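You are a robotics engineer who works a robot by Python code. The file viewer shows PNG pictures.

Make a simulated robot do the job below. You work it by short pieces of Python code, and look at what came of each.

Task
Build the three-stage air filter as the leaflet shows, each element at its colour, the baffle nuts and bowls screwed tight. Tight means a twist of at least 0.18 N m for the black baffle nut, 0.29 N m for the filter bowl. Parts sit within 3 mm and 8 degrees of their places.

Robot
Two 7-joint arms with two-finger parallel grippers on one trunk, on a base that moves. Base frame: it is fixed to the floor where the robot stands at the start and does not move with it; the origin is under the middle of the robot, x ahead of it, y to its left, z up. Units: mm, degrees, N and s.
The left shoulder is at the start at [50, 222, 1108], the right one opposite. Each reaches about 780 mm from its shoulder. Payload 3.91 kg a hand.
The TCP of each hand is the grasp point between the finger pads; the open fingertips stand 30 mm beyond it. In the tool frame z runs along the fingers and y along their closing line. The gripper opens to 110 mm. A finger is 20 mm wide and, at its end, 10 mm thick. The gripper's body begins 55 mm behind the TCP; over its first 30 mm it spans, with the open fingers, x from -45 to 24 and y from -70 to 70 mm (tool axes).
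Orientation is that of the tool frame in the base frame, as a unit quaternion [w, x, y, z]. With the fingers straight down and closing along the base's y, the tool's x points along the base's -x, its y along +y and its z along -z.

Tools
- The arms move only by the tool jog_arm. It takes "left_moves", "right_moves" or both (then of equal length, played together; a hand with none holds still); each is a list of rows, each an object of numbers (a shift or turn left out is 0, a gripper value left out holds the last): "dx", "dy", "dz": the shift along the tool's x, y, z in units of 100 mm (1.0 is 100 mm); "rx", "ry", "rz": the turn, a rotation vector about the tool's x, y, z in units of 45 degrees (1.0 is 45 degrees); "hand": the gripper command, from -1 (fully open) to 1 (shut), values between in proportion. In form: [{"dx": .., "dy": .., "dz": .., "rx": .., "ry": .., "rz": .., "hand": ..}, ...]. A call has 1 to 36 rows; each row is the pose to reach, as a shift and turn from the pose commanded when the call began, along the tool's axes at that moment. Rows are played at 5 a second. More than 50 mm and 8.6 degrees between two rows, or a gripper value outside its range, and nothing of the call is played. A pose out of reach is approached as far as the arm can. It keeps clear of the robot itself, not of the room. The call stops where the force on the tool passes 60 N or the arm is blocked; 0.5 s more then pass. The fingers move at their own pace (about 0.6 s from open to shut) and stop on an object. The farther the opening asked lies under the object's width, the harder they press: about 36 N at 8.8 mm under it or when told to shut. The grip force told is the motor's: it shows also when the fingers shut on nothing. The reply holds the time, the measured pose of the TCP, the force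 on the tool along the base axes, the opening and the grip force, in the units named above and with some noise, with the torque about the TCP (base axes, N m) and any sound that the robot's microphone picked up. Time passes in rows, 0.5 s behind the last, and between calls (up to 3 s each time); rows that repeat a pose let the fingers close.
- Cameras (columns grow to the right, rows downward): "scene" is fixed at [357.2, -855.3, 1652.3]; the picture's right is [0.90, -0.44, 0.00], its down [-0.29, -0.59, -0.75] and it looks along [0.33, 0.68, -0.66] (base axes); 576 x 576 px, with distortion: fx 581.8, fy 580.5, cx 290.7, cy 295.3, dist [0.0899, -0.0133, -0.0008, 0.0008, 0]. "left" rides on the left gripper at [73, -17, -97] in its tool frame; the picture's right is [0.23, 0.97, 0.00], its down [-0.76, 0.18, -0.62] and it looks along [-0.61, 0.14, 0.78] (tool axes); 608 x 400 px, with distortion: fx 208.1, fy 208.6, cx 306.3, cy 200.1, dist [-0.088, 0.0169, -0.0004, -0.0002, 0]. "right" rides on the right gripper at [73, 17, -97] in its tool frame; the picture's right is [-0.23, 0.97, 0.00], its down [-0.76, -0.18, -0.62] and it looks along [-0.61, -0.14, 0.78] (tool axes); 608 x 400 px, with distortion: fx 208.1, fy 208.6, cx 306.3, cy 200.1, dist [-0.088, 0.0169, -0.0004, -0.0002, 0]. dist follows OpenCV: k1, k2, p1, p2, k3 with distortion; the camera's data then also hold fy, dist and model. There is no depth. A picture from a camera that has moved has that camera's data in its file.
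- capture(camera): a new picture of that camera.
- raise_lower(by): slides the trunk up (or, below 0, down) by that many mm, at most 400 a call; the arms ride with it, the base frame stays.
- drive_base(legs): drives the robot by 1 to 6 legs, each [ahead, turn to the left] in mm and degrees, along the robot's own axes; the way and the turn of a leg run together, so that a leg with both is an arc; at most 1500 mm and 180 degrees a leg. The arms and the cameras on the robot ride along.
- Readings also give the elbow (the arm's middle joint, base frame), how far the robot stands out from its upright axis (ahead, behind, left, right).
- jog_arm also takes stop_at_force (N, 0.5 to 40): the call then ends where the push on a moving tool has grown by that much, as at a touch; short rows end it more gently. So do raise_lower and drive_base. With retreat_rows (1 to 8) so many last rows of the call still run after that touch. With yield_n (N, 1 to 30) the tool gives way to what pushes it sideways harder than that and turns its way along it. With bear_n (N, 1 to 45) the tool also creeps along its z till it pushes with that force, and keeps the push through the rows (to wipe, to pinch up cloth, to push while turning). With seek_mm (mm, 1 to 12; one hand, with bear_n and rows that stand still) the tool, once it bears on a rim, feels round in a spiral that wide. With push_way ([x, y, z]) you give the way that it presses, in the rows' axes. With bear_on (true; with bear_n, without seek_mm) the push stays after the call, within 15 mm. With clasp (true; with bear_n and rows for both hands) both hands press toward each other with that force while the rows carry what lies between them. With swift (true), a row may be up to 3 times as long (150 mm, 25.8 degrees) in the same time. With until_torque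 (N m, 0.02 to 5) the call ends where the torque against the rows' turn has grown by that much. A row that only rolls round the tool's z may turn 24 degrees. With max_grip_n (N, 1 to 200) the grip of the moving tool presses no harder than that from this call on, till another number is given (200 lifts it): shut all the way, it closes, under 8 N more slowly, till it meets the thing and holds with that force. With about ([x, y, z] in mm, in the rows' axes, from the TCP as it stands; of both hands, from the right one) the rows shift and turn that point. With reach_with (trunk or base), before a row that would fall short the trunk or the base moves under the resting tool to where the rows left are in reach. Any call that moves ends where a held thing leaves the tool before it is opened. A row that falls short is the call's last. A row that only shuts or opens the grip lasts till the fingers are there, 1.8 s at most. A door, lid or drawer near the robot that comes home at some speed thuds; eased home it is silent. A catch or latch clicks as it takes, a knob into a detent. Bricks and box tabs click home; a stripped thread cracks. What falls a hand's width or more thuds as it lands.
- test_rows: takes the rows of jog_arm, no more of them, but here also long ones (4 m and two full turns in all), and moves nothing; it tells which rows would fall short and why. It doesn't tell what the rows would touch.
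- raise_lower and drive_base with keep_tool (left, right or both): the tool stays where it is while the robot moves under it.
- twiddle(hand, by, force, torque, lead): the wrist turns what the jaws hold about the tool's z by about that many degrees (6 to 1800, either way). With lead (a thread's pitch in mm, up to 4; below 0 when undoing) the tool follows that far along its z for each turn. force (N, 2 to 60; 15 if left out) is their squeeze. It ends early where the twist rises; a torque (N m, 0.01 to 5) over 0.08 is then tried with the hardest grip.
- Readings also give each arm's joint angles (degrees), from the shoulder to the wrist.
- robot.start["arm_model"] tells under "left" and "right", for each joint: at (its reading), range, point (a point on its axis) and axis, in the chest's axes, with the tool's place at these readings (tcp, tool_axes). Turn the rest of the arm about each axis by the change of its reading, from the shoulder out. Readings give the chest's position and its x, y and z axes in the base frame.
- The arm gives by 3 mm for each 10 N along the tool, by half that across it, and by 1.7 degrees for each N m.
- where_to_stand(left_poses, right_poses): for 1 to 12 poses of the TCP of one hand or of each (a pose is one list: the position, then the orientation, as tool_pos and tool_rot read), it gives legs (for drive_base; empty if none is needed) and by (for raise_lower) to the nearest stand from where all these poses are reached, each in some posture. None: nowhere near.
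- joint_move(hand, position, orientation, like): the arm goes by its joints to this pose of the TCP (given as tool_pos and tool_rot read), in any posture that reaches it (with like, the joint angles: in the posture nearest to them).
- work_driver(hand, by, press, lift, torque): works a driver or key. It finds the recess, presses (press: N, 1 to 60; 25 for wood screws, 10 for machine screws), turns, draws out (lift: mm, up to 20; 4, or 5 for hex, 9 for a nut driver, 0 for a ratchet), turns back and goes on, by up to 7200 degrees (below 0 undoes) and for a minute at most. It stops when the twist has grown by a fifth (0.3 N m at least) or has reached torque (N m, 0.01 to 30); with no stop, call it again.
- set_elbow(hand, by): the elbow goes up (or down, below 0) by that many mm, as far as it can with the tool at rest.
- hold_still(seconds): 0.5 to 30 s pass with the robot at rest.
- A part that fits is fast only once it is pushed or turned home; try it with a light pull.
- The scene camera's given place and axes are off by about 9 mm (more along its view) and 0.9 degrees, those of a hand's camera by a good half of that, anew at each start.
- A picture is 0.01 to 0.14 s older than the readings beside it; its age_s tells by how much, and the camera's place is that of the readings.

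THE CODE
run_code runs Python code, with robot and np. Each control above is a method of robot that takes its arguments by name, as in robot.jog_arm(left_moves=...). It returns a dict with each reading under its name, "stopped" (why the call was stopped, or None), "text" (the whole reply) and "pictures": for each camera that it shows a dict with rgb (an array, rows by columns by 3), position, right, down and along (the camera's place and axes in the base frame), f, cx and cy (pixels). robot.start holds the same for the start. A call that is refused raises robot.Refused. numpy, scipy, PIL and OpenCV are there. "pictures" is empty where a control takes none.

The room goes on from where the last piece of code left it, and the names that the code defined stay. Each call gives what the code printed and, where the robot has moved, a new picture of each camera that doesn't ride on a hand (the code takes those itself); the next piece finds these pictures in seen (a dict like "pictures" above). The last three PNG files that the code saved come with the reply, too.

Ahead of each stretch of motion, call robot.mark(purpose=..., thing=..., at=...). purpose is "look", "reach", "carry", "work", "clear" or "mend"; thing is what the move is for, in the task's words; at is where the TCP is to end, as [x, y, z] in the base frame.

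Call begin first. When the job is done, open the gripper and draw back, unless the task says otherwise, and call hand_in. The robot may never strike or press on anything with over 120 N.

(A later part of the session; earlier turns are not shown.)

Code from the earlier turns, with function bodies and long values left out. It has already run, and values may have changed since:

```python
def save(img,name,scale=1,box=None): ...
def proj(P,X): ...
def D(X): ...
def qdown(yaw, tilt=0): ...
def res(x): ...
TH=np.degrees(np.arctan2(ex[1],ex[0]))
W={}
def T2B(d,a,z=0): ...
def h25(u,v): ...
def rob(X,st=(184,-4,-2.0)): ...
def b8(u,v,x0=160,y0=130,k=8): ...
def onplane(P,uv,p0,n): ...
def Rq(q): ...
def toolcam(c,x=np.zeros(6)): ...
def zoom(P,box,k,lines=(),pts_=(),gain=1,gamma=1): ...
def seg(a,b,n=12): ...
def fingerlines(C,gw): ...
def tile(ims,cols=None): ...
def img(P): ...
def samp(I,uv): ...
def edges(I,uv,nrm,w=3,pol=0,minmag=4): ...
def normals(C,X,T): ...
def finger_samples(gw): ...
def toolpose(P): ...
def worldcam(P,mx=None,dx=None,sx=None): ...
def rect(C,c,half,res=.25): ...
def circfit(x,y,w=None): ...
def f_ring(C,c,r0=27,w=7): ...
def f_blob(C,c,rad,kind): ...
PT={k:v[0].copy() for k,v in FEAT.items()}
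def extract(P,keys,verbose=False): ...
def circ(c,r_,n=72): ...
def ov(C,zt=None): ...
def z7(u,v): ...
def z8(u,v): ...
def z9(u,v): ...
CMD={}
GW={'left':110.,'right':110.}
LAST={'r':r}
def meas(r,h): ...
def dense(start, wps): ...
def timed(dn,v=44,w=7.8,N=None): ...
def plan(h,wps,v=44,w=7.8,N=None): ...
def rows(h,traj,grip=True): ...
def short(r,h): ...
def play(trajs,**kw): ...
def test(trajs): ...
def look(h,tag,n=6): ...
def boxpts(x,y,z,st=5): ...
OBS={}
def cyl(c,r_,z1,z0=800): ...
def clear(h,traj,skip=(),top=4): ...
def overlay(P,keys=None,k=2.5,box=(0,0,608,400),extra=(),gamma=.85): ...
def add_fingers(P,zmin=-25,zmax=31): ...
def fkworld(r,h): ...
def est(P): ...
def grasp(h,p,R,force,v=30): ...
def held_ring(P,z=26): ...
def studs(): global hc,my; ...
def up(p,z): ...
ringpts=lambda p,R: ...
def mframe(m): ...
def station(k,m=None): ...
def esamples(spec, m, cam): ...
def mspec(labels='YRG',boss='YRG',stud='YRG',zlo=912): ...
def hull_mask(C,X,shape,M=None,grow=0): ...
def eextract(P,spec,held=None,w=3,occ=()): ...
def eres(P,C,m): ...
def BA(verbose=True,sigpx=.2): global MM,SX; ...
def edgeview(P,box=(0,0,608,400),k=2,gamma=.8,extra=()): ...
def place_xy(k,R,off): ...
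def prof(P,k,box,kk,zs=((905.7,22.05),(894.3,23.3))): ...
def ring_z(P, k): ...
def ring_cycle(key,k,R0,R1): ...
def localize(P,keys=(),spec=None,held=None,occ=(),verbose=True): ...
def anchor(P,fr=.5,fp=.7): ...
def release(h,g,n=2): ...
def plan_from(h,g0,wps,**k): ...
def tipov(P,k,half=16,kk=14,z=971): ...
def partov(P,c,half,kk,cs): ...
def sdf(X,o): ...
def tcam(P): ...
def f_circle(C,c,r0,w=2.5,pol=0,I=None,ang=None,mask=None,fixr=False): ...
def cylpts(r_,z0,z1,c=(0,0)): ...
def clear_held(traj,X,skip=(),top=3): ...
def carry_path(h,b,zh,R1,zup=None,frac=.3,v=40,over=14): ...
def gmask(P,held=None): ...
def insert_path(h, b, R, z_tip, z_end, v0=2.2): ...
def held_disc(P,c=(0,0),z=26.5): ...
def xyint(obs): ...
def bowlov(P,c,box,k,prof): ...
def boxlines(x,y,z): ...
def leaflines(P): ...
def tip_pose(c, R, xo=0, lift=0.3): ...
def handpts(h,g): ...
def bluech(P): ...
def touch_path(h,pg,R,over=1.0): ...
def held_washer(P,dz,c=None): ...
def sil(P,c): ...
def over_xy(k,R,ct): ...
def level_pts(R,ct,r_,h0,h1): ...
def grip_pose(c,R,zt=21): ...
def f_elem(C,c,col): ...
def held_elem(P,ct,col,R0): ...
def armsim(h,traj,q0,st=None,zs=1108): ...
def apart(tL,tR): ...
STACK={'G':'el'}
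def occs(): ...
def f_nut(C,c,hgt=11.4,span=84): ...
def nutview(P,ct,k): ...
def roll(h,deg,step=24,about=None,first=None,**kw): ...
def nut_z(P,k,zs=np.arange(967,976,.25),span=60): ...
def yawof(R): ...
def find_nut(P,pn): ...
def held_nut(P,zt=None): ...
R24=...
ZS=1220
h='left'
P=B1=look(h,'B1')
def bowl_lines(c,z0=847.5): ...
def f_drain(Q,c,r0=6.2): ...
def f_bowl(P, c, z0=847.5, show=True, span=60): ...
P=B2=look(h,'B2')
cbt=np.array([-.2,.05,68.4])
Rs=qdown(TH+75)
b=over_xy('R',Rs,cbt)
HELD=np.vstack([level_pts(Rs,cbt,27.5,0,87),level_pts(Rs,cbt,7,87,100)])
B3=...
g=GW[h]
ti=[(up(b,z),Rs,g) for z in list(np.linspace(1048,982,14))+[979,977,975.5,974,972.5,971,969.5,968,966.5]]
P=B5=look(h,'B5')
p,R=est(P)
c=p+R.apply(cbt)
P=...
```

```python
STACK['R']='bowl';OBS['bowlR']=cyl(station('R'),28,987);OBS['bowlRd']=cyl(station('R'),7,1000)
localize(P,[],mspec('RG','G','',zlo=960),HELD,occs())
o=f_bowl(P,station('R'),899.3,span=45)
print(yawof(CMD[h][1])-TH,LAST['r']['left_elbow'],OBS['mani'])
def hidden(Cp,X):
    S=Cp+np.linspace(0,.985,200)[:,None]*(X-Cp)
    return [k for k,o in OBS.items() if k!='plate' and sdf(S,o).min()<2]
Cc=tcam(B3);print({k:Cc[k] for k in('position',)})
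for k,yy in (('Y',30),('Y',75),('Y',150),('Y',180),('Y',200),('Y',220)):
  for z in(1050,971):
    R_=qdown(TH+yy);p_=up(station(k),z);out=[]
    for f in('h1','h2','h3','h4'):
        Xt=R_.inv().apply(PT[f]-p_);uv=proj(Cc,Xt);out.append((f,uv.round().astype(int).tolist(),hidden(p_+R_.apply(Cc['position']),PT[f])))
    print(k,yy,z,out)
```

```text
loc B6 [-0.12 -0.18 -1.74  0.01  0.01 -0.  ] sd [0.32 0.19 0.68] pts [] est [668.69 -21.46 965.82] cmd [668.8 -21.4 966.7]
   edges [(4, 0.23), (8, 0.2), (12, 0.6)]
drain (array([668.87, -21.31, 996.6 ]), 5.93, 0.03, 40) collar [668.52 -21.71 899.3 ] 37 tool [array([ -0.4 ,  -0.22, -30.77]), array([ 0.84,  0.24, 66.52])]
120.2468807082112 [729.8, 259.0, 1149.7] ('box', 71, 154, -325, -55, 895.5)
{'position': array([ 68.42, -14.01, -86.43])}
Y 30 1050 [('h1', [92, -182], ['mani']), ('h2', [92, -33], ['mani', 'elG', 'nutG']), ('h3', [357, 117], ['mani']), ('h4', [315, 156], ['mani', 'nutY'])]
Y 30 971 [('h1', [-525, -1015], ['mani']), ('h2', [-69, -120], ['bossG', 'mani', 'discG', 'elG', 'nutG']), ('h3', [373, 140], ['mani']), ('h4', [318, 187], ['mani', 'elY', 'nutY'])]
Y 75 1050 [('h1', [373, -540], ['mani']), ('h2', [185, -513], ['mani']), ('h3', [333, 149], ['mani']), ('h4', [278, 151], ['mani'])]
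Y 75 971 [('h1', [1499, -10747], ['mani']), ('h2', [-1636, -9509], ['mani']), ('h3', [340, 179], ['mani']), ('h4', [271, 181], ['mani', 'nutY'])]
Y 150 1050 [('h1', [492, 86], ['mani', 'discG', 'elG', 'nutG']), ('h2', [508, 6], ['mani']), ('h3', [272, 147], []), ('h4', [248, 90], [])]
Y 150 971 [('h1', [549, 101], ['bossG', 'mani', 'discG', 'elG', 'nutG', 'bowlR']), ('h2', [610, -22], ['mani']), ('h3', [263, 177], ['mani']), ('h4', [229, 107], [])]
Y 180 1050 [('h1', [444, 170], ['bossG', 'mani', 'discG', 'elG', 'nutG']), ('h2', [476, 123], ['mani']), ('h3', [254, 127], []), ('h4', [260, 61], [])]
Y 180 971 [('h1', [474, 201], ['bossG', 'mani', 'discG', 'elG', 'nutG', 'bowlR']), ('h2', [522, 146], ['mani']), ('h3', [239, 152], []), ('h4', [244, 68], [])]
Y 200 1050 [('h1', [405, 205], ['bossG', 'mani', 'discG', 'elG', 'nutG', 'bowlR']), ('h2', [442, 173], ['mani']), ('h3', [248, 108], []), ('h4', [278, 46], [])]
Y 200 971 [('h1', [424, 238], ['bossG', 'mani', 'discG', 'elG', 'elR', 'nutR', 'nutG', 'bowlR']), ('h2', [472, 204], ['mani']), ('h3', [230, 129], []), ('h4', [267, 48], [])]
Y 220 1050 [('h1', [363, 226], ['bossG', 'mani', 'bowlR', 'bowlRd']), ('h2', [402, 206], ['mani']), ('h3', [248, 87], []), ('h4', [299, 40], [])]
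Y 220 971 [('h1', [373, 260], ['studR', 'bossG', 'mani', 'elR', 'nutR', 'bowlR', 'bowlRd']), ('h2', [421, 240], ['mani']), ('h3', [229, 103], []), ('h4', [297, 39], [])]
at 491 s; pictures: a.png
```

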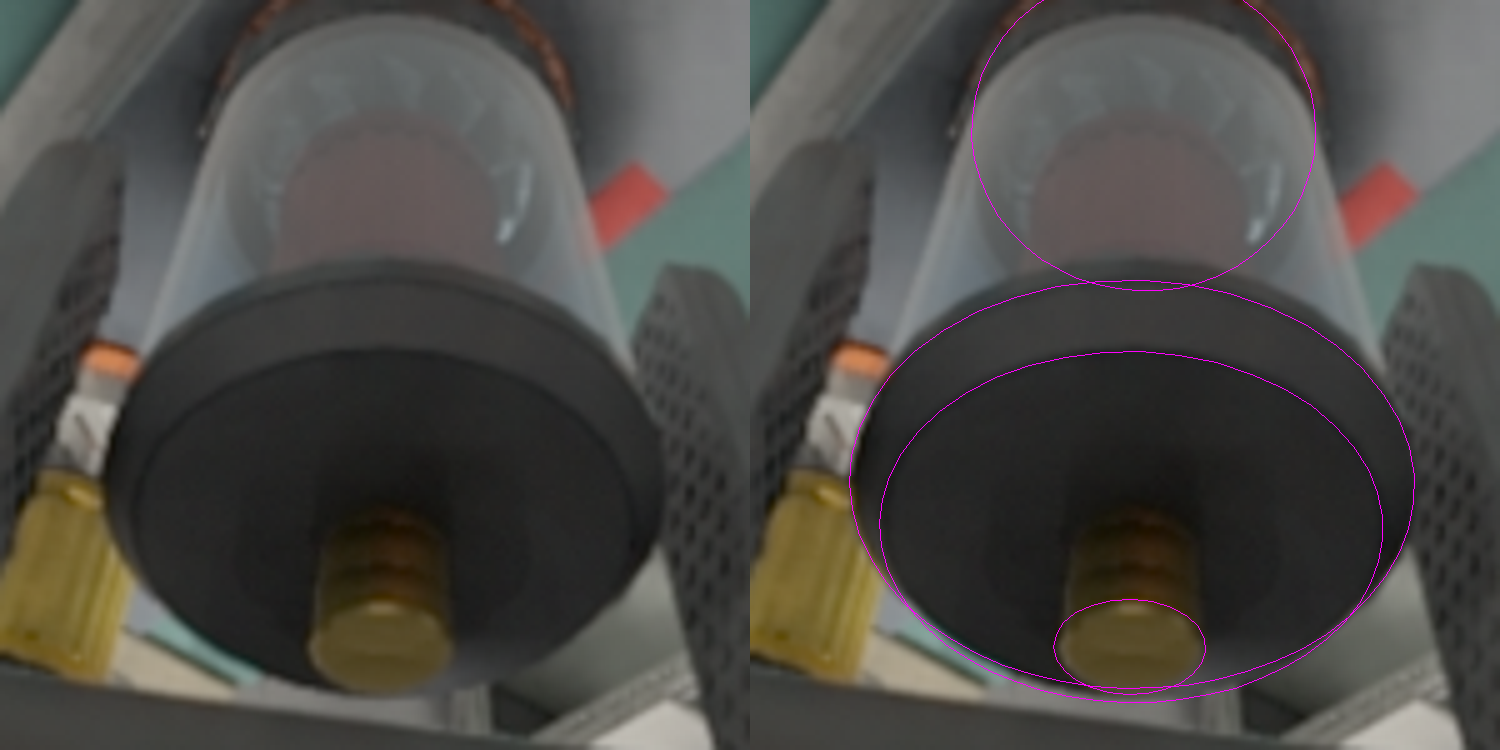

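```python
c=W['bowl2'];pb=up(c,978);Rb=qdown(TH+155);p0=CMD[h][0]
OBS['bowl2']=cyl(c,28,934);OBS['bowl2d']=cyl(c,7,947.5);OBS['bowl3']=cyl(W['bowl3'],28,934);OBS['bowl3d']=cyl(W['bowl3'],7,947.5)
tL=plan(h,[(up(p0,1062),None,None,28),(up(pb,1050),Rb,76,55),(pb,None,None)])
for x in tL:print(x[0].round(0),end=' ')
clear(h,tL[3:],top=6);clear(h,[(up(pb,916),Rb,76)],skip=('bowl2',))
a=armsim(h,tL,LAST['r']['left_joint angles'],zs=ZS);print(np.round(a[-1][0]),max(x[1] for x in a))
q=armsim(h,[(up(station('Y'),z),qdown(TH+195),0) for z in(1060,1000,968)],a[-1][0],zs=ZS);print([(np.round(x[0]),round(x[1],1)) for x in q])
rt=test({h:tL})
if 'every row is in reach' in rt['text']:
    robot.mark(purpose='reach',thing='filter bowl',at=[float(x) for x in up(pb,916)])
    r=play({h:tL})
    P=B7=look(h,'B7');save(edgeview(P,extra=[circ(PT[k],4,12) for k in('h1','h2','h3','h4')]),'b.png');o=f_bowl(P,c)
```

```text
[669. -21. 982.] [ 669.  -21. 1012.] [ 674.  -20. 1053.] [ 713.  -10. 1060.] [ 754.   -0. 1058.] [ 795.   10. 1057.] [ 836.   20. 1055.] [ 877.   30. 1053.] [ 918.   40. 1051.] [ 954.   49. 1032.] [ 958.   50. 1002.] [958.  50. 983.] [958.  50. 978.] clear: bowl2/fingers 15, bowlRd/fingers 28, bowl2d/fingers 31, bowlR/fingers 41, studR/fingers 56, nutR/fingers 57
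clear: bowl3/cam 67, bowl3d/cam 68, bowl3/body 114, bowl3/fingers 122
[  79.   31.  -80.   64. -100.   90.   10.] 0.1553536965200714
[(array([ 80.,  54., -72., 137., -86., 101., 100.]), np.float64(0.0)), (array([ 72.,  55., -79., 137., -99.,  95.,  98.]), np.float64(0.1)), (array([  68.,   55.,  -82.,  136., -106.,   92.,   97.]), np.float64(0.0))]
test: 13 rows; every row is in reach
left t 493.6 pos [957.2  49.6 978.8] err [-0.65 -0.48  0.8 ] [ 0.15 -0.29 -0.29] F [-0.8, -0.7, -0.3] M [0.0, 0.03, 0.02] w 76.1 0.0 q [  79   31  -79   65 -101   90   10] chest [357.8, -35.1, 1219.4] stopped None
  >> left joints allow a turn about the tool's z of: [180.0, -160.0] | stops so far: 1
drain (array([955.52,  49.27, 944.8 ]), 6.36, 0.03, 40) collar [957.85  50.08 847.5 ] 3 tool [array([-1.28,  1.31, 33.84]), array([ -0.02,  -0.15, 131.15])]
at 494 s; pictures: scene, b.png, a.png
```

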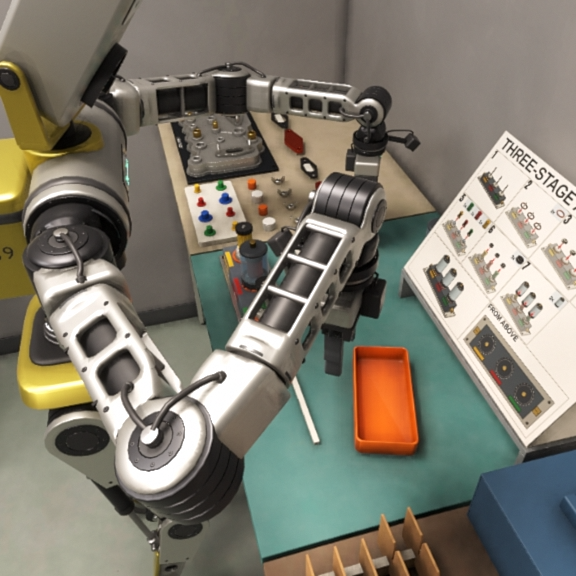

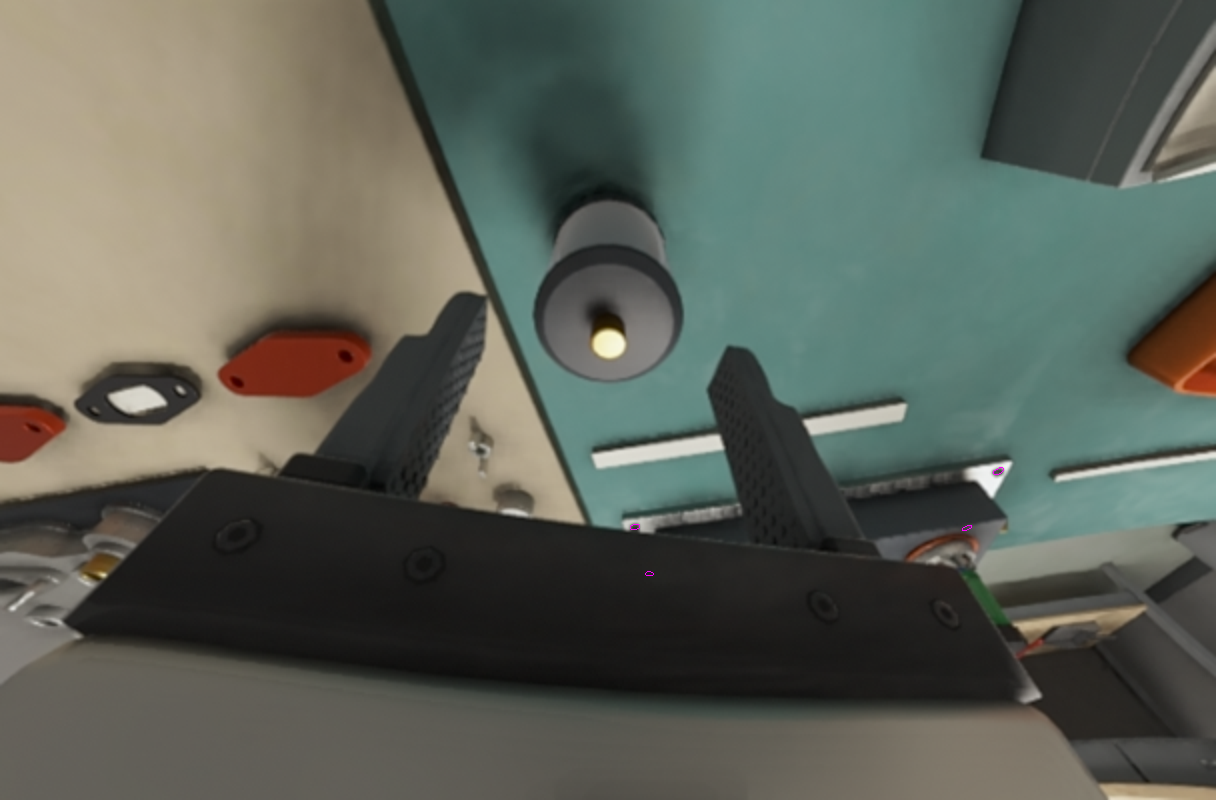

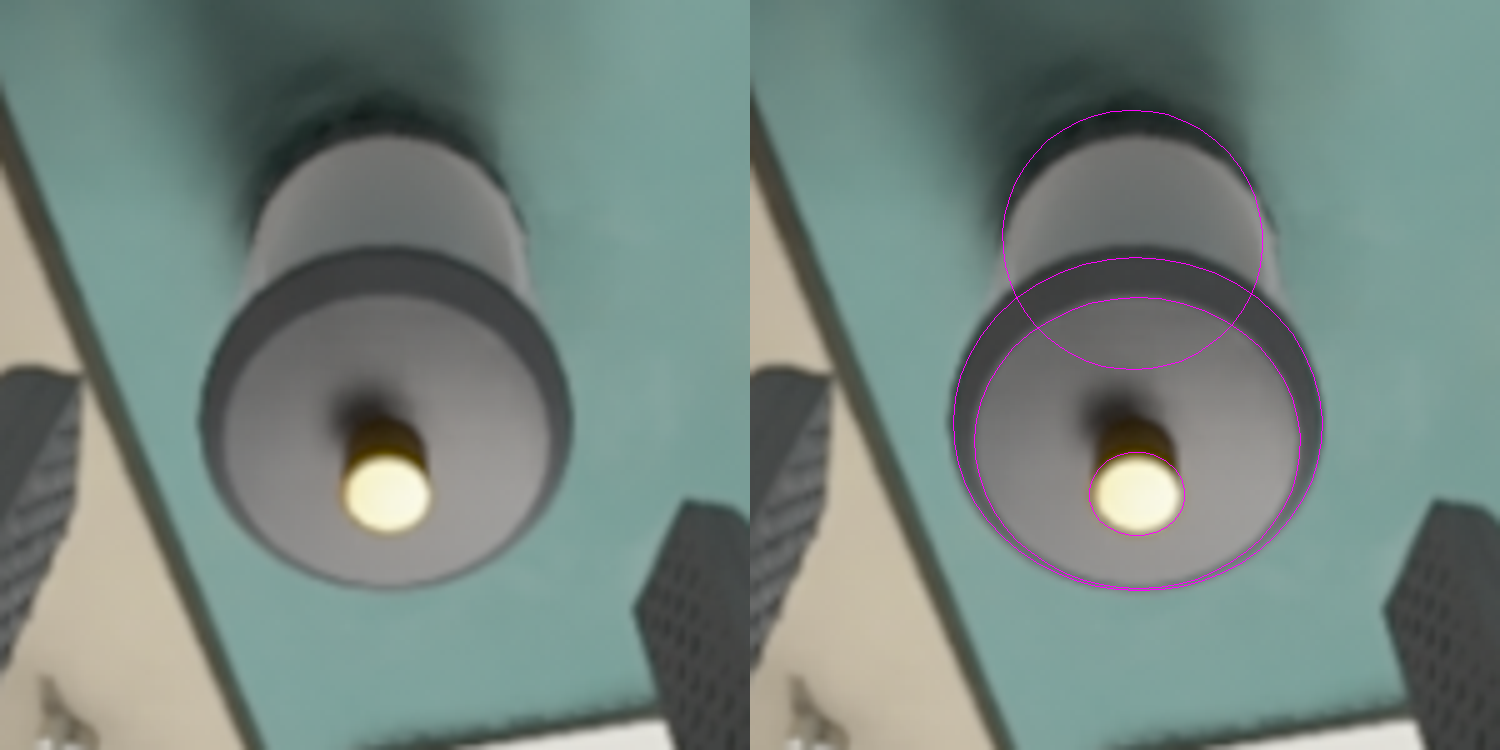

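```python
p0,R0=CMD[h]
pg=p0+np.r_[R0.apply([-.2,1.0,0])[:2],-62.6];print(pg)
r=grasp(h,pg,R0,20)
P=B8=look(h,'B8');p,R=est(P);print(p);o=f_bowl(P,p)
def cap_top(P,c,z0):
    C=worldcam(P);o=f_circle(C,up(c,z0+86.5),23,w=3,pol=0);p,R=est(P);print('cap top',o,R.inv().apply(o[0]-p));return o
for Q in (B2,B8):
    try:cap_top(Q,est(Q)[0],847.5)
    except Exception as e:print('fail')
OBS.pop('bowl2');OBS.pop('bowl2d')
```

```text
[957.1   49.39 915.4 ]
left t 496.3 pos [955.4  47.9 917.3] err [-1.7  -1.49  1.9 ] [ 0.15 -0.29 -0.29] F [-0.4, 0.7, -0.7] M [0.0, -0.02, -0.01] w 53.2 17.1 q [  73   29  -81   61 -103   83    9] chest [357.8, -35.1, 1219.4] stopped None
  >> left joints allow a turn about the tool's z of: [180.0, -160.0] | stops so far: 1
[955.56  48.49 916.69]
drain (array([954.3 ,  49.03, 944.8 ]), 5.88, 0.11, 42) collar [956.76  48.92 847.5 ] 14 tool [array([ -1.28,   0.16, -28.11]), array([ 0.6, -0.7, 69.2])]
cap top (array([877.78, -61.94, 934.  ]), 23.39, 0.18, 36) [ -1.27   0.12 -18.12]
cap top (array([955.33,  48.74, 934.  ]), 23.31, 0.09, 26) [ -0.3   -0.16 -17.31]
at 496 s; pictures: scene, a.png
```

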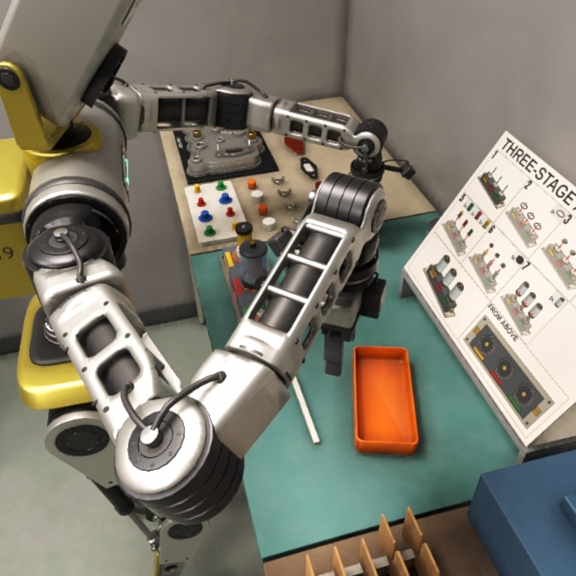

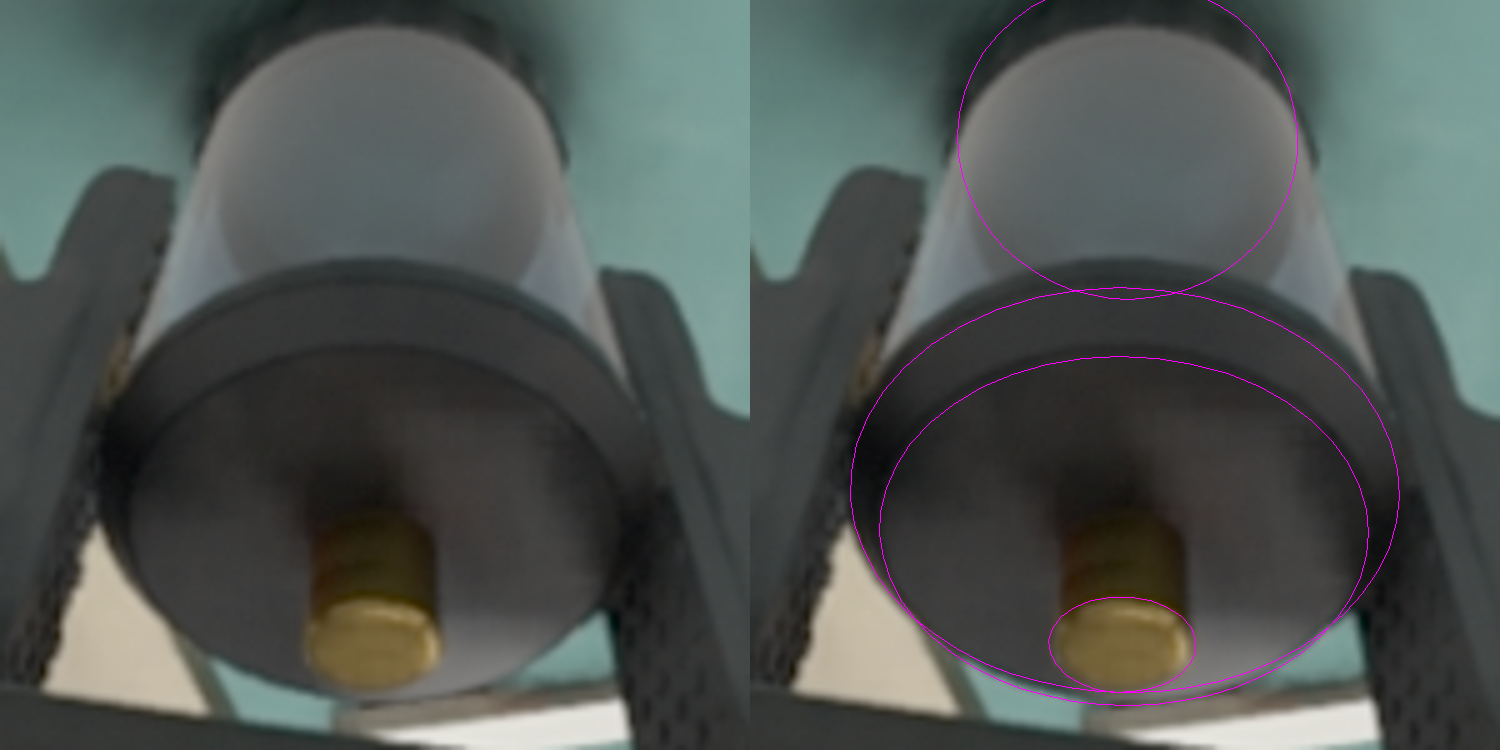

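```python
cbt=np.array([.5,0,68.8]);Rs=qdown(TH+195);b=over_xy('Y',Rs,cbt);p0=CMD[h][0]
tt=plan(h,[(up(p0,990),None,None,50),(up(.6*p0+.4*b,1066),None,None,45),(up(b,1066),Rs,None,15),(up(b,1050),None,None)],v=40)
tt=plan(h,[(up(p0,990),None,None,50),(up(.6*p0+.4*b,1066),qdown(TH+170),None,45),(up(b,1066),Rs,None,15),(up(b,1050),None,None)],v=40)
HELD=np.vstack([level_pts(Rs,cbt,27.5,0,87),level_pts(Rs,cbt,7,87,100)])
print(len(tt));clear(h,tt);clear_held(tt,HELD,top=5);rt=test({h:tt})
if 'every row is in reach' in rt['text']:
    robot.mark(purpose='carry',thing='filter bowl',at=[float(x) for x in up(b,972)])
    r=play({h:tt})
    P=B9=look(h,'B9');C=worldcam(P)
    save(edgeview(P,extra=[circ(PT[k],4,12) for k in('h1','h2','h3','h4')]+[circ(up(station(k),972),3.3,24) for k in 'YRG']),'a.png')
```

```text
12
clear: studY/fingers 46, nutY/fingers 47, bowlR/fingers 59, elY/fingers 59
held clear: studY 9, nutY 10, elY 23, bowlR 35, nutR 46
test: 12 rows; every row is in reach
left t 499.0 pos [ 683.1   69.4 1049.8] err [-1.72  1.4  -0.2 ] [ 0.11  0.   -0.19] F [0.4, -0.3, -0.5] M [0.03, 0.06, -0.01] w 53.2 17.7 q [ 80  55 -74 137 -88 100 100] chest [358.4, -35.8, 1217.1] stopped None
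  >> left joints allow a turn about the tool's z of: [270.0, -70.0] | stops so far: 1
at 499 s; pictures: scene, a.png
```

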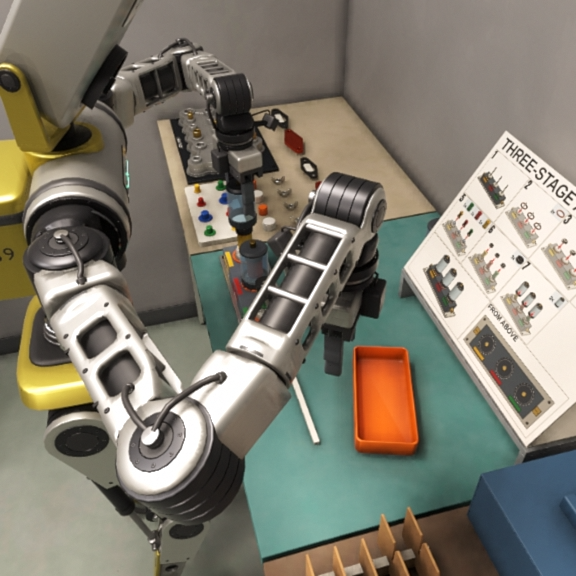

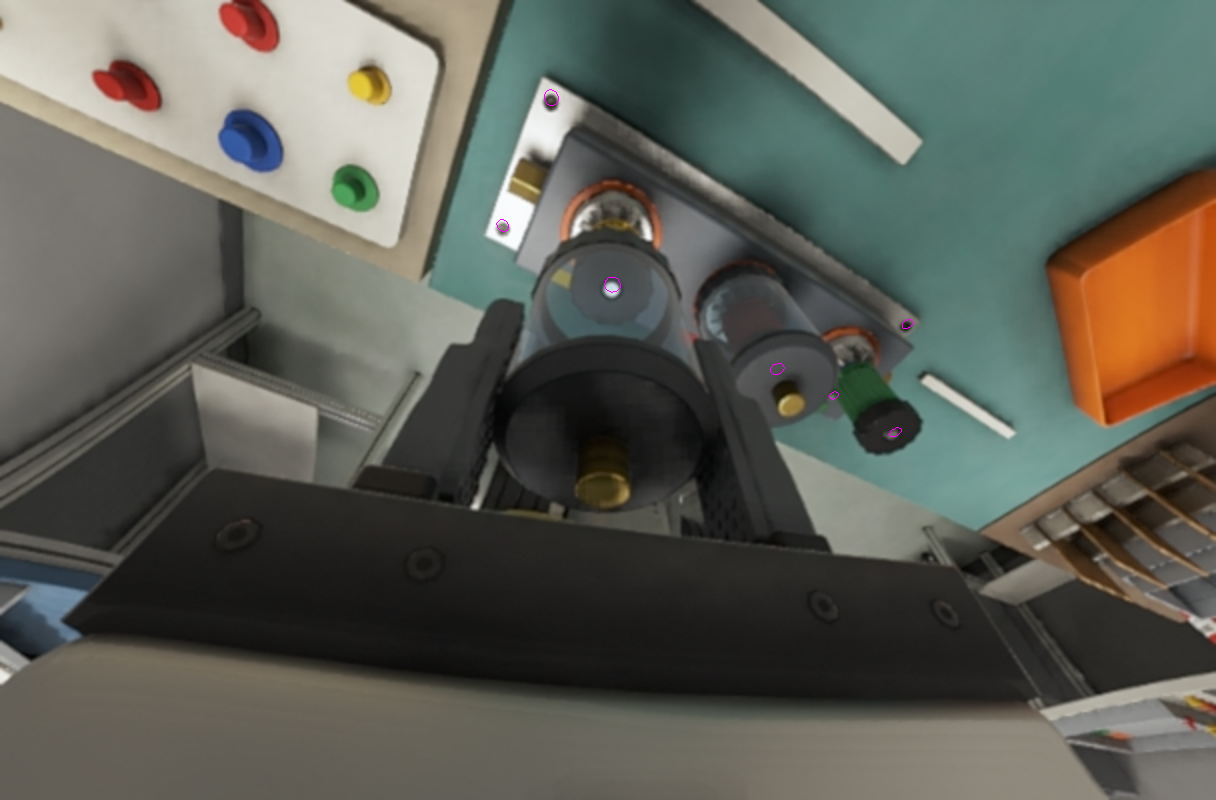

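```python
localize(P,['h2','h3','h4'])
p,R=est(P);c=p+R.apply(cbt);print('rim',c,station('Y'),np.degrees((R*Rs.inv()).as_rotvec()))
C=worldcam(P);print(f_circle(C,up(station('Y'),972),3.2,pol=-1,I=img(C)[...,1],w=2.5))
dr=f_circle(C,up(station('R'),998.6),6,pol=-1,I=img(C)[...,0]-img(C)[...,2],w=3);print('drain R',dr,station('R'))
o=f_bowl(P,c,c[2],span=45)
```

```text
loc B9 [ 2.1   0.04  0.23 -0.02 -0.03 -0.02] sd [0.42 0.4  0.49] pts [ 0.2  0.1 -0.3 -0.3  0.2  0. ] est [ 686.19   70.03 1050.44] cmd [ 684.82   68.   1050.  ]
rim [686.69  70.36 981.64] [685.32  68.04   0.  ] [ 0.25 -0.01 -0.07]
(array([685.26,  67.99, 972.  ]), 3.12, 0.04, 60)
drain R (array([669.66, -18.93, 998.6 ]), 5.8, 0.15, 55) [669.05 -20.48   0.  ]
drain (array([ 685.38,   69.82, 1078.94]), 5.92, 0.13, 45) collar [685.84  70.04 981.64] 56 tool [array([ -0.81,   0.02, -28.5 ]), array([-0.38,  0.25, 68.8 ])]
at 499 s; pictures: a.png
```

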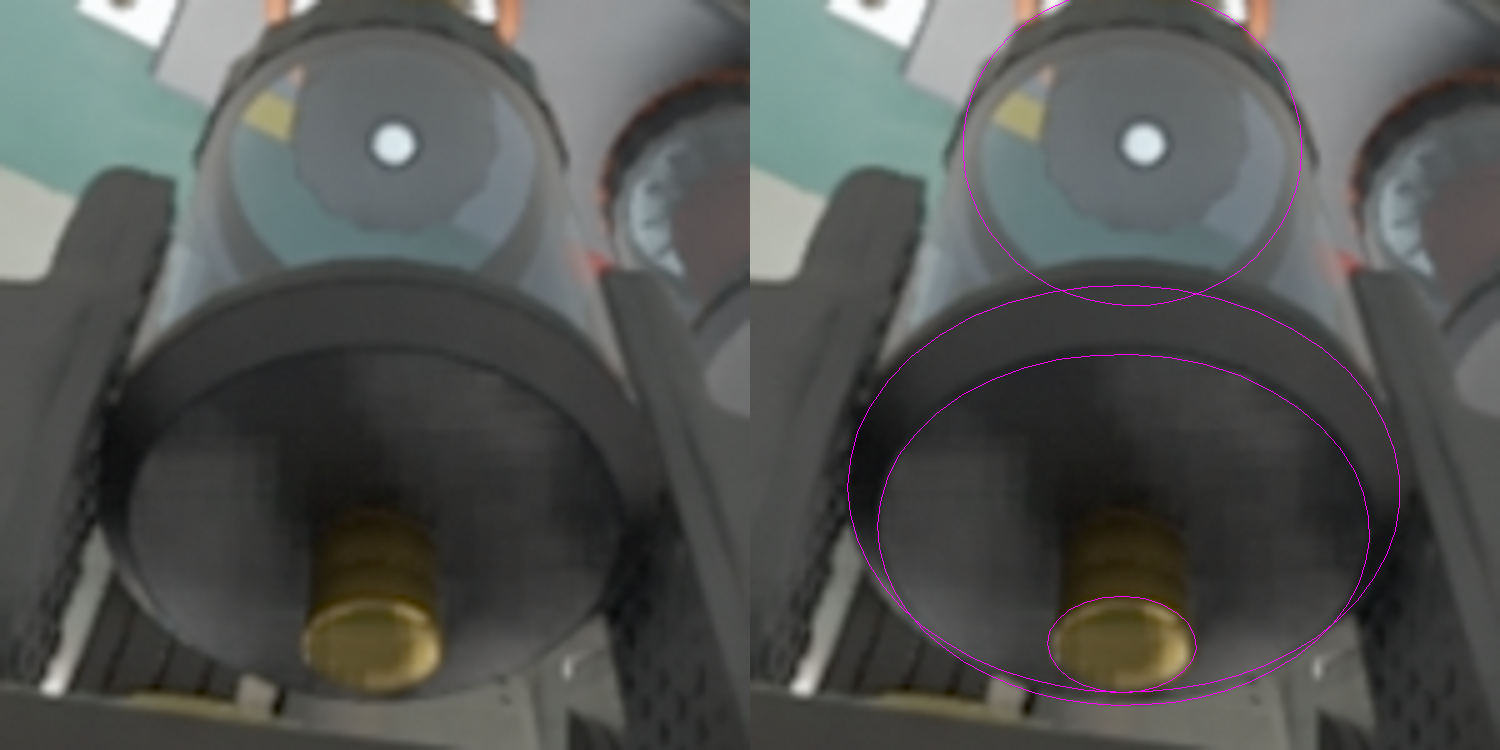

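```python
anchor(P,fp=.85)
cbt=np.array([-.2,.2,69.5]);b=over_xy('Y',Rs,cbt)
g=GW[h]
ti=[(up(b,z),Rs,g) for z in list(np.linspace(1047,983,14))+[980,978,976.5,975,973.5,972,970.5,969,967.5]]
robot.mark(purpose='carry',thing='filter bowl',at=[float(x) for x in up(b,972)])
r=play({h:ti},stop_at_force=5)
P=B10=look(h,'B10');localize(P,['h3','h4'])
p,R=est(P);c=p+R.apply(cbt);print('rim',c,station('Y'),np.degrees((R*Rs.inv()).as_rotvec()))
save(edgeview(P,(200,0,420,270),4,extra=[circ(up(station('Y'),898),27.5,48)]),'b.png')
rt=robot.test_rows(left_moves=[dict(rz=a/45) for a in np.arange(20,261,20.).tolist()]);print(rt['text'])
```

```text
anchor [1.37 2.03 0.44] [ 0.25 -0.01 -0.07]
left t 504.0 pos [683.8  68.2 972.6] err [-1.7  -0.06  5.1 ] [ 0.01 -0.23 -0.19] F [0.7, 1.3, -0.3] M [0.03, 0.08, 0.03] w 53.3 17.4 q [  70   55  -83  136 -104   92   98] chest [358.2, -35.4, 1218.5] stopped stopped in row 22 (left hand): the force on the tool changed by as much as was asked; the commanded pose now lies on the row's line, as far along as the tool got
  >> left joints allow a turn about the tool's z of: [270.0, -70.0] | stops so far: 1 | stopped in row 22 (left hand): the force on the tool changed by as much as was asked; the commanded pose now lies on the row's line, as far along as the tool got
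loc B10 [ 1.52 -0.17 -0.26 -0.01 -0.02  0.01] sd [0.32 0.3  0.72] pts [ 0.3 -0.  -0.1 -0.2] est [685.91  68.24 972.58] cmd [683.8  68.2 972.6]
rim [686.01  68.18 903.08] [685.32  68.04   0.  ] [ 0.12 -0.24 -0.12]
every row is in reach
at 504 s; pictures: scene, b.png
```

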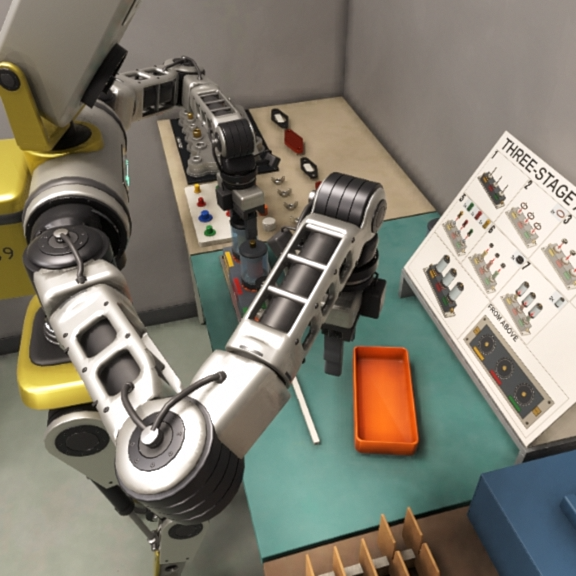

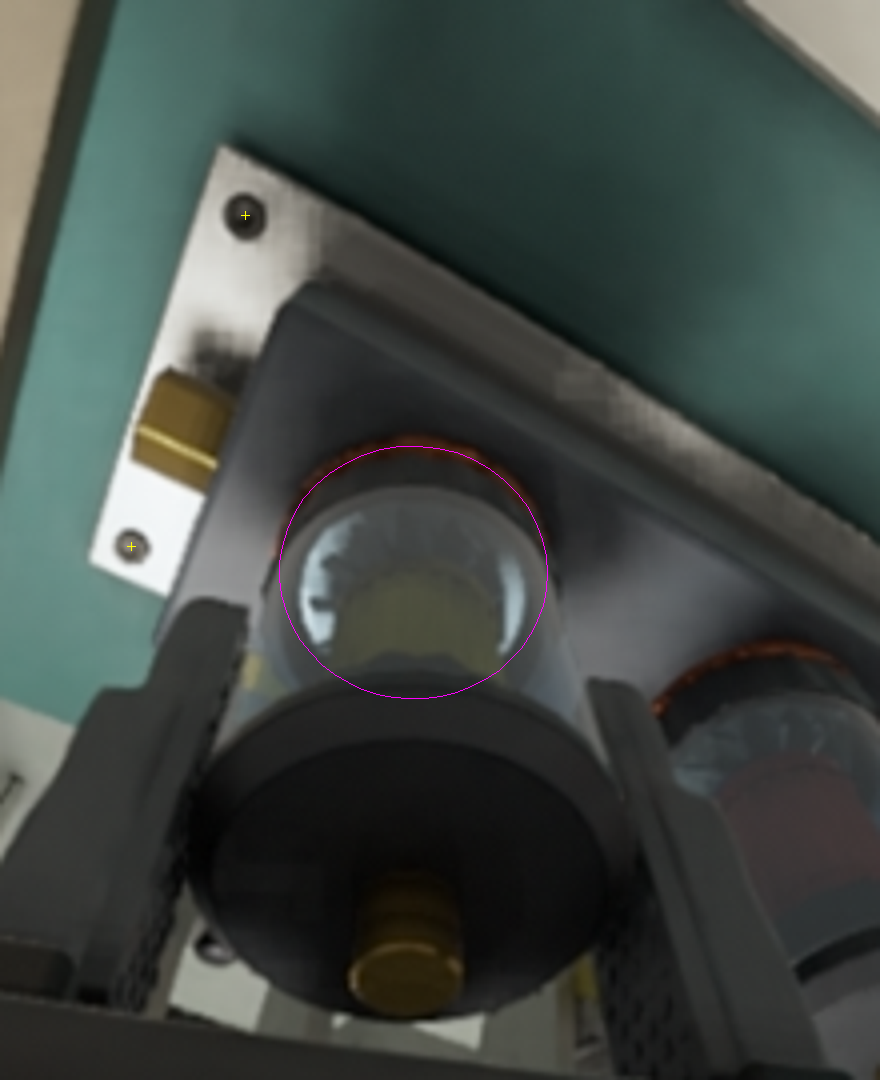

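```python
robot.mark(purpose='work',thing='filter bowl',at=[float(x) for x in up(station('Y'),968.5)])
r=roll(h,246,23.5,about=cbt,bear_n=4,until_torque=0.25)
if r['stopped'] is None and abs(r['left_moment'][2])<.13 and np.linalg.norm(r['left_force'])<12:
    r=robot.twiddle(hand='left',by=900,force=15,torque=0.42,lead=2.0);LAST['r']=r
    CMD[h]=meas(r,h);GW[h]=r['left_grip_width'];short(r,h)
P=B11=look(h,'B11')
save(edgeview(P,extra=[circ(PT[k],4,12) for k in('h1','h2','h3','h4')]),'b.png')
```

```text
left t 506.9 pos [684.3  67.7 972.8] err [0. 0. 0.] [0. 0. 0.] F [1.2, 2.5, 3.0] M [-0.03, 0.01, 0.09] w 53.3 17.2 q [  78   55  -91  136 -103   87 -147] chest [358.1, -35.2, 1218.5] stopped None
  >> left joints allow a turn about the tool's z of: [20.0, -320.0] | stops so far: 1
dz [ 0.5 -0.5  0.2] roll [   0.1    -0.14 -114.21]
left t 554.5 pos [684.7  68.3 969.1] err [0. 0. 0.] [0. 0. 0.] F [0.0, 0.4, 0.4] M [-0.01, 0.01, 0.01] w 67.9 0.1 q [  53   52  -64  136 -109  102   17] chest [358.2, -35.4, 1218.5] stopped the twist at the wrist rose to the torque asked for
  >> stops so far: 1 | fingers rolled: 464.0 | strokes: 6 | stopped: the twist at the wrist rose to the torque asked for
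at 555 s; pictures: scene, b.png
```

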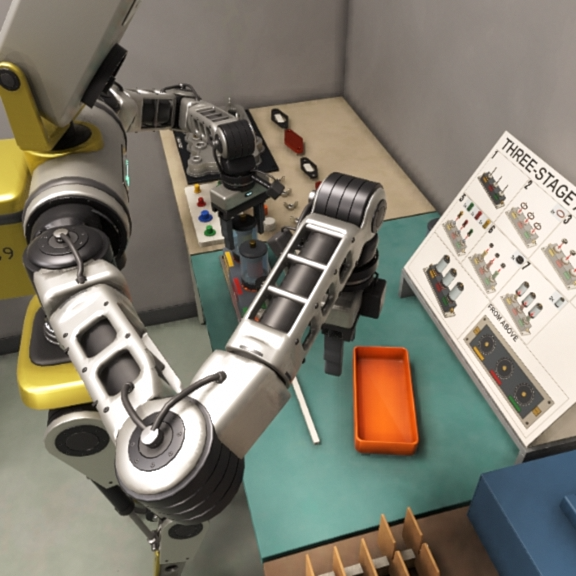

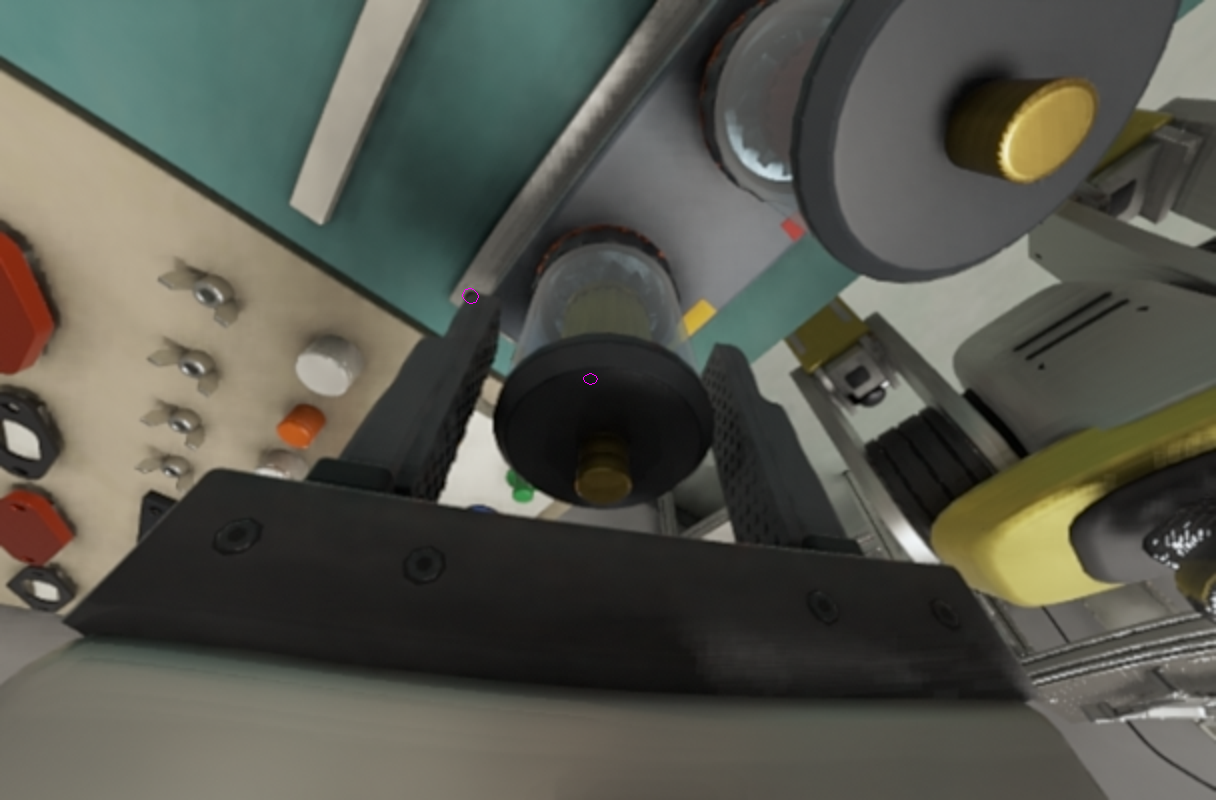

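```python
STACK['Y']='bowl';OBS['bowlY']=cyl(station('Y'),28,987);OBS['bowlYd']=cyl(station('Y'),7,1000)
r=LAST['r'];print(yawof(CMD[h][1])-TH,r['left_elbow'],r['right_elbow'],r['robot x, y, heading'],OBS['leaf'],OBS['wall'],D(W['bowl3']))
c=W['bowl3']
for yy in(-30,-15,0,15,30,45):
    print(yy,end=' ');clear(h,[(up(c,z),qdown(TH+yy),74) for z in(916,950,980,1020,1050)],skip=('bowl3',))
for turn in(-24,-26,-28,-30):
    st=(357.6,-36,-13.1+turn)
    q=armsim(h,[(up(c,z),qdown(TH+0),0) for z in(1050,978,916)],[85,20,-90,50,-90,90,-140],st=st,zs=1218.5)
    q2=armsim(h,[(up(station('G'),z),qdown(TH+100),0) for z in(1066,1050,1000,968)],[85,30,-90,130,-90,90,0],st=st,zs=1218.5)
    print(turn,[(np.round(x[0]).astype(int).tolist(),round(x[1],1)) for x in (q[-1],q2[1],q2[-1])])
def pose7(p,R):
    q=R.as_quat();return [float(x) for x in p]+[float(q[3]),float(q[0]),float(q[1]),float(q[2])]
print(robot.where_to_stand(left_poses=[pose7(up(c,916),qdown(TH)),pose7(up(c,1040),qdown(TH)),pose7(up(station('G'),1055),qdown(TH+90)),pose7(up(station('G'),967),qdown(TH+90))])['text'])
```

```text
117.86260554674033 [665.0, 353.7, 1103.9] [389.7, -561.6, 1226.5] [359.6, -33.5, -13.1] ('leaf', 392.5) ('box', 624, 900, -2000, 2000, 3000) depth 517 along -160
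-30 clear: leaf/body 21, leaf/fingers 43, wall/body 47, wall/fingers 69
-15 clear: leaf/body 19, leaf/fingers 41, wall/body 52, leaf/cam 72
0 clear: leaf/body 23, leaf/fingers 42, leaf/cam 55, wall/body 61
15 clear: leaf/body 19, leaf/cam 30, leaf/fingers 41, wall/body 52
30 clear: leaf/cam 7, leaf/body 21, leaf/fingers 43, wall/body 47
45 clear: leaf/cam -9, leaf/body 27, wall/body 38, leaf/fingers 49
-24 [([78, 31, -89, 25, -90, 79, -159], np.float64(0.1)), ([91, 42, -86, 137, -86, 93, 41], np.float64(0.0)), ([81, 42, -96, 136, -103, 87, 41], np.float64(0.0))]
-26 [([78, 37, -89, 32, -90, 78, -156], np.float64(0.2)), ([91, 45, -86, 139, -86, 93, 43], np.float64(0.0)), ([81, 45, -96, 137, -104, 87, 42], np.float64(0.0))]
-28 [([77, 42, -89, 37, -90, 78, -154], np.float64(0.1)), ([91, 47, -85, 140, -85, 93, 44], np.float64(0.0)), ([80, 47, -96, 139, -104, 87, 43], np.float64(0.0))]
-30 [([77, 46, -89, 42, -89, 77, -152], np.float64(0.1)), ([91, 50, -85, 142, -85, 93, 45], np.float64(0.0)), ([80, 50, -96, 141, -105, 87, 44], np.float64(0.0))]
legs: None
by: None
at 555 s; pictures: scene
```

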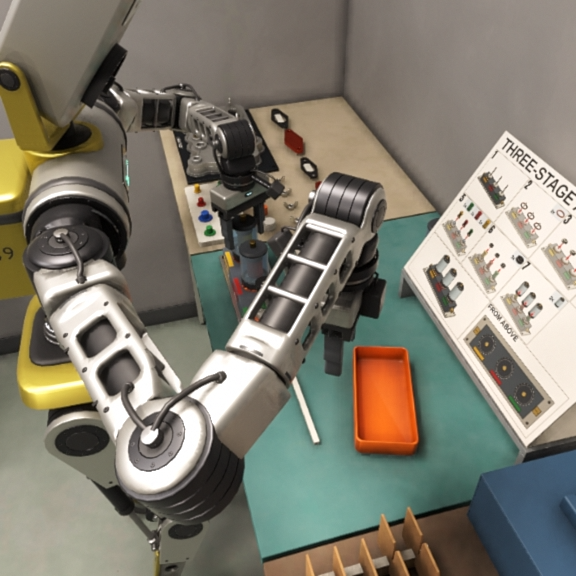

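```python
def leaf_lines():
    s=np.linspace(0,1,30)[:,None]
    A=T2B(394,-254,924);B=T2B(394+300*.5,-254,924+300*.866);A0=T2B(394,-254,847.5);A1=T2B(394,-500,924);A2=T2B(600,-254,847.5)
    return [A+s*(B-A),A+s*(A0-A),A+s*(A1-A),A0+s*(A2-A0)]
ims=[]
for Q in (B1,B7,R24,B5):
    C=worldcam(Q);L=[]
    for e in leaf_lines():
        ok=((e-C['position'])@np.array(C['along']))/np.linalg.norm(e-C['position'],axis=1)>.4
        if ok.sum()>1:L.append(proj(C,e[ok]))
    ims.append(zoom(Q,(0,0,608,400),1,L,gamma=.8))
save(tile(ims,2),'a.png')
```

```text
at 555 s; pictures: a.png
```

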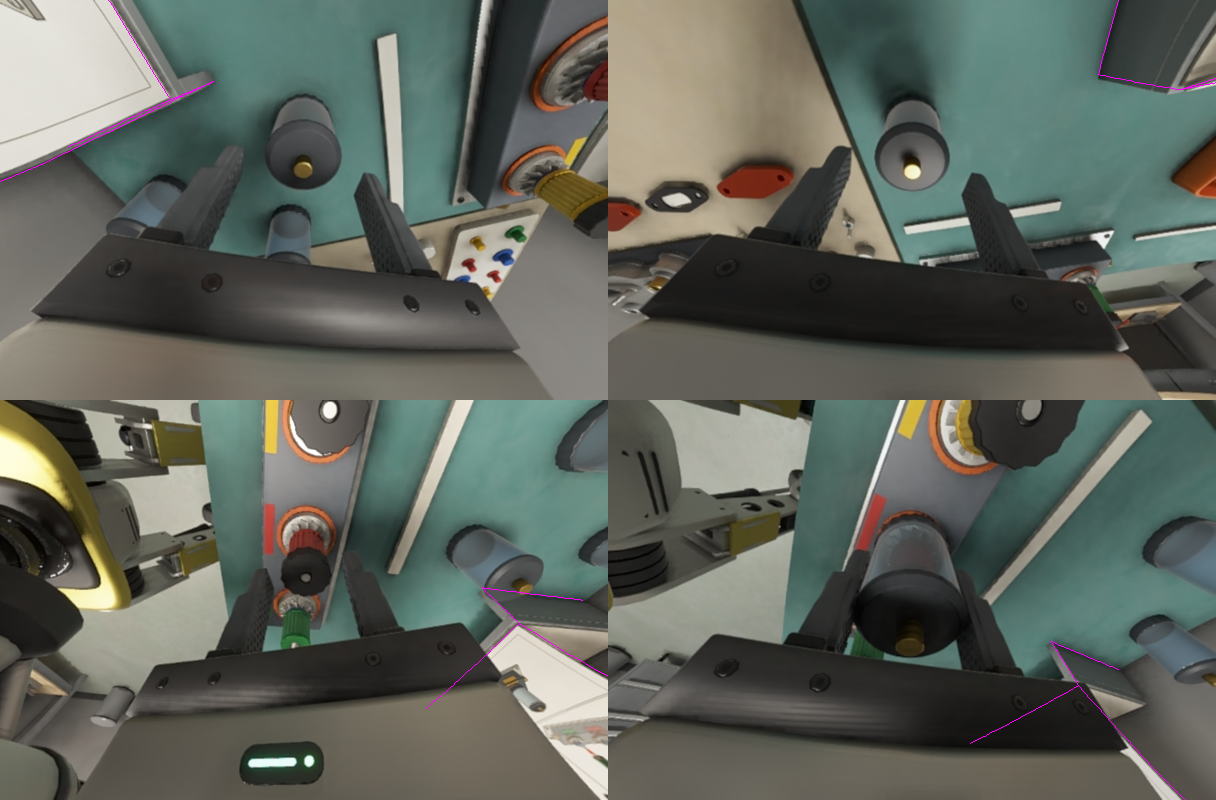

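```python
p0=CMD[h][0]
tL=plan(h,[(up(p0,1068),qdown(TH+105),None)])
clear(h,tL[1:]);
robot.mark(purpose='reach',thing='filter bowl',at=[float(x) for x in up(c,916)])
r=play({h:tL})
r=robot.drive_base(legs=[[0,-27]]);LAST['r']=r
for hh_ in('left','right'):CMD[hh_]=meas(r,hh_);short(r,hh_)
print(r['robot x, y, heading'],r['chest axes'],r['left_elbow'])
P=B12=look(h,'B12')
save(edgeview(P,extra=[circ(PT[k],4,12) for k in('h1','h2','h3','h4')]+[circ(up(station('G'),972),3.3,24)]),'b.png')
```

```text
clear: bowlY/fingers 5, nutY/fingers 19, bowlYd/fingers 26, elY/fingers 29
left t 555.9 pos [ 685.1   68.7 1069.5] err [0.4 0.4 1.5] [-0.18  0.48  0.08] F [-0.5, -0.9, 0.6] M [-0.01, 0.01, 0.02] w 67.9 0.1 q [ 80  54 -69 137 -85 103  10] chest [358.9, -35.3, 1219.4] stopped None
  >> left joints allow a turn about the tool's z of: [180.0, -160.0] | stops so far: 1
left t 557.7 pos [ 696.   -91.2 1070.1] err [0. 0. 0.] [0. 0. 0.] F [-0.7, -0.1, -0.1] M [0.01, 0.02, 0.03] w 67.9 0.0 q [ 80  53 -69 137 -85 103  11] chest [359.1, -35.2, 1219.3] stopped None
  >> stops so far: 1
right t 557.7 pos [ 422.7 -498.8 1130.4] err [0. 0. 0.] [0. 0. 0.] F [0.3, -0.4, 0.1] M [-0.01, -0.01, 0.03] w 52.2 0.1 q [  90   74  -69  120  -79  108 -100] chest [359.1, -35.2, 1219.3] stopped None
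  >> stops so far: 1
[356.1, -36.2, -39.8] [[0.7693, -0.6389, 0.0], [0.6389, 0.7693, -0.0002], [0.0002, 0.0001, 1.0]] [829.7, 157.1, 1191.2]
at 558 s; pictures: scene, b.png
```

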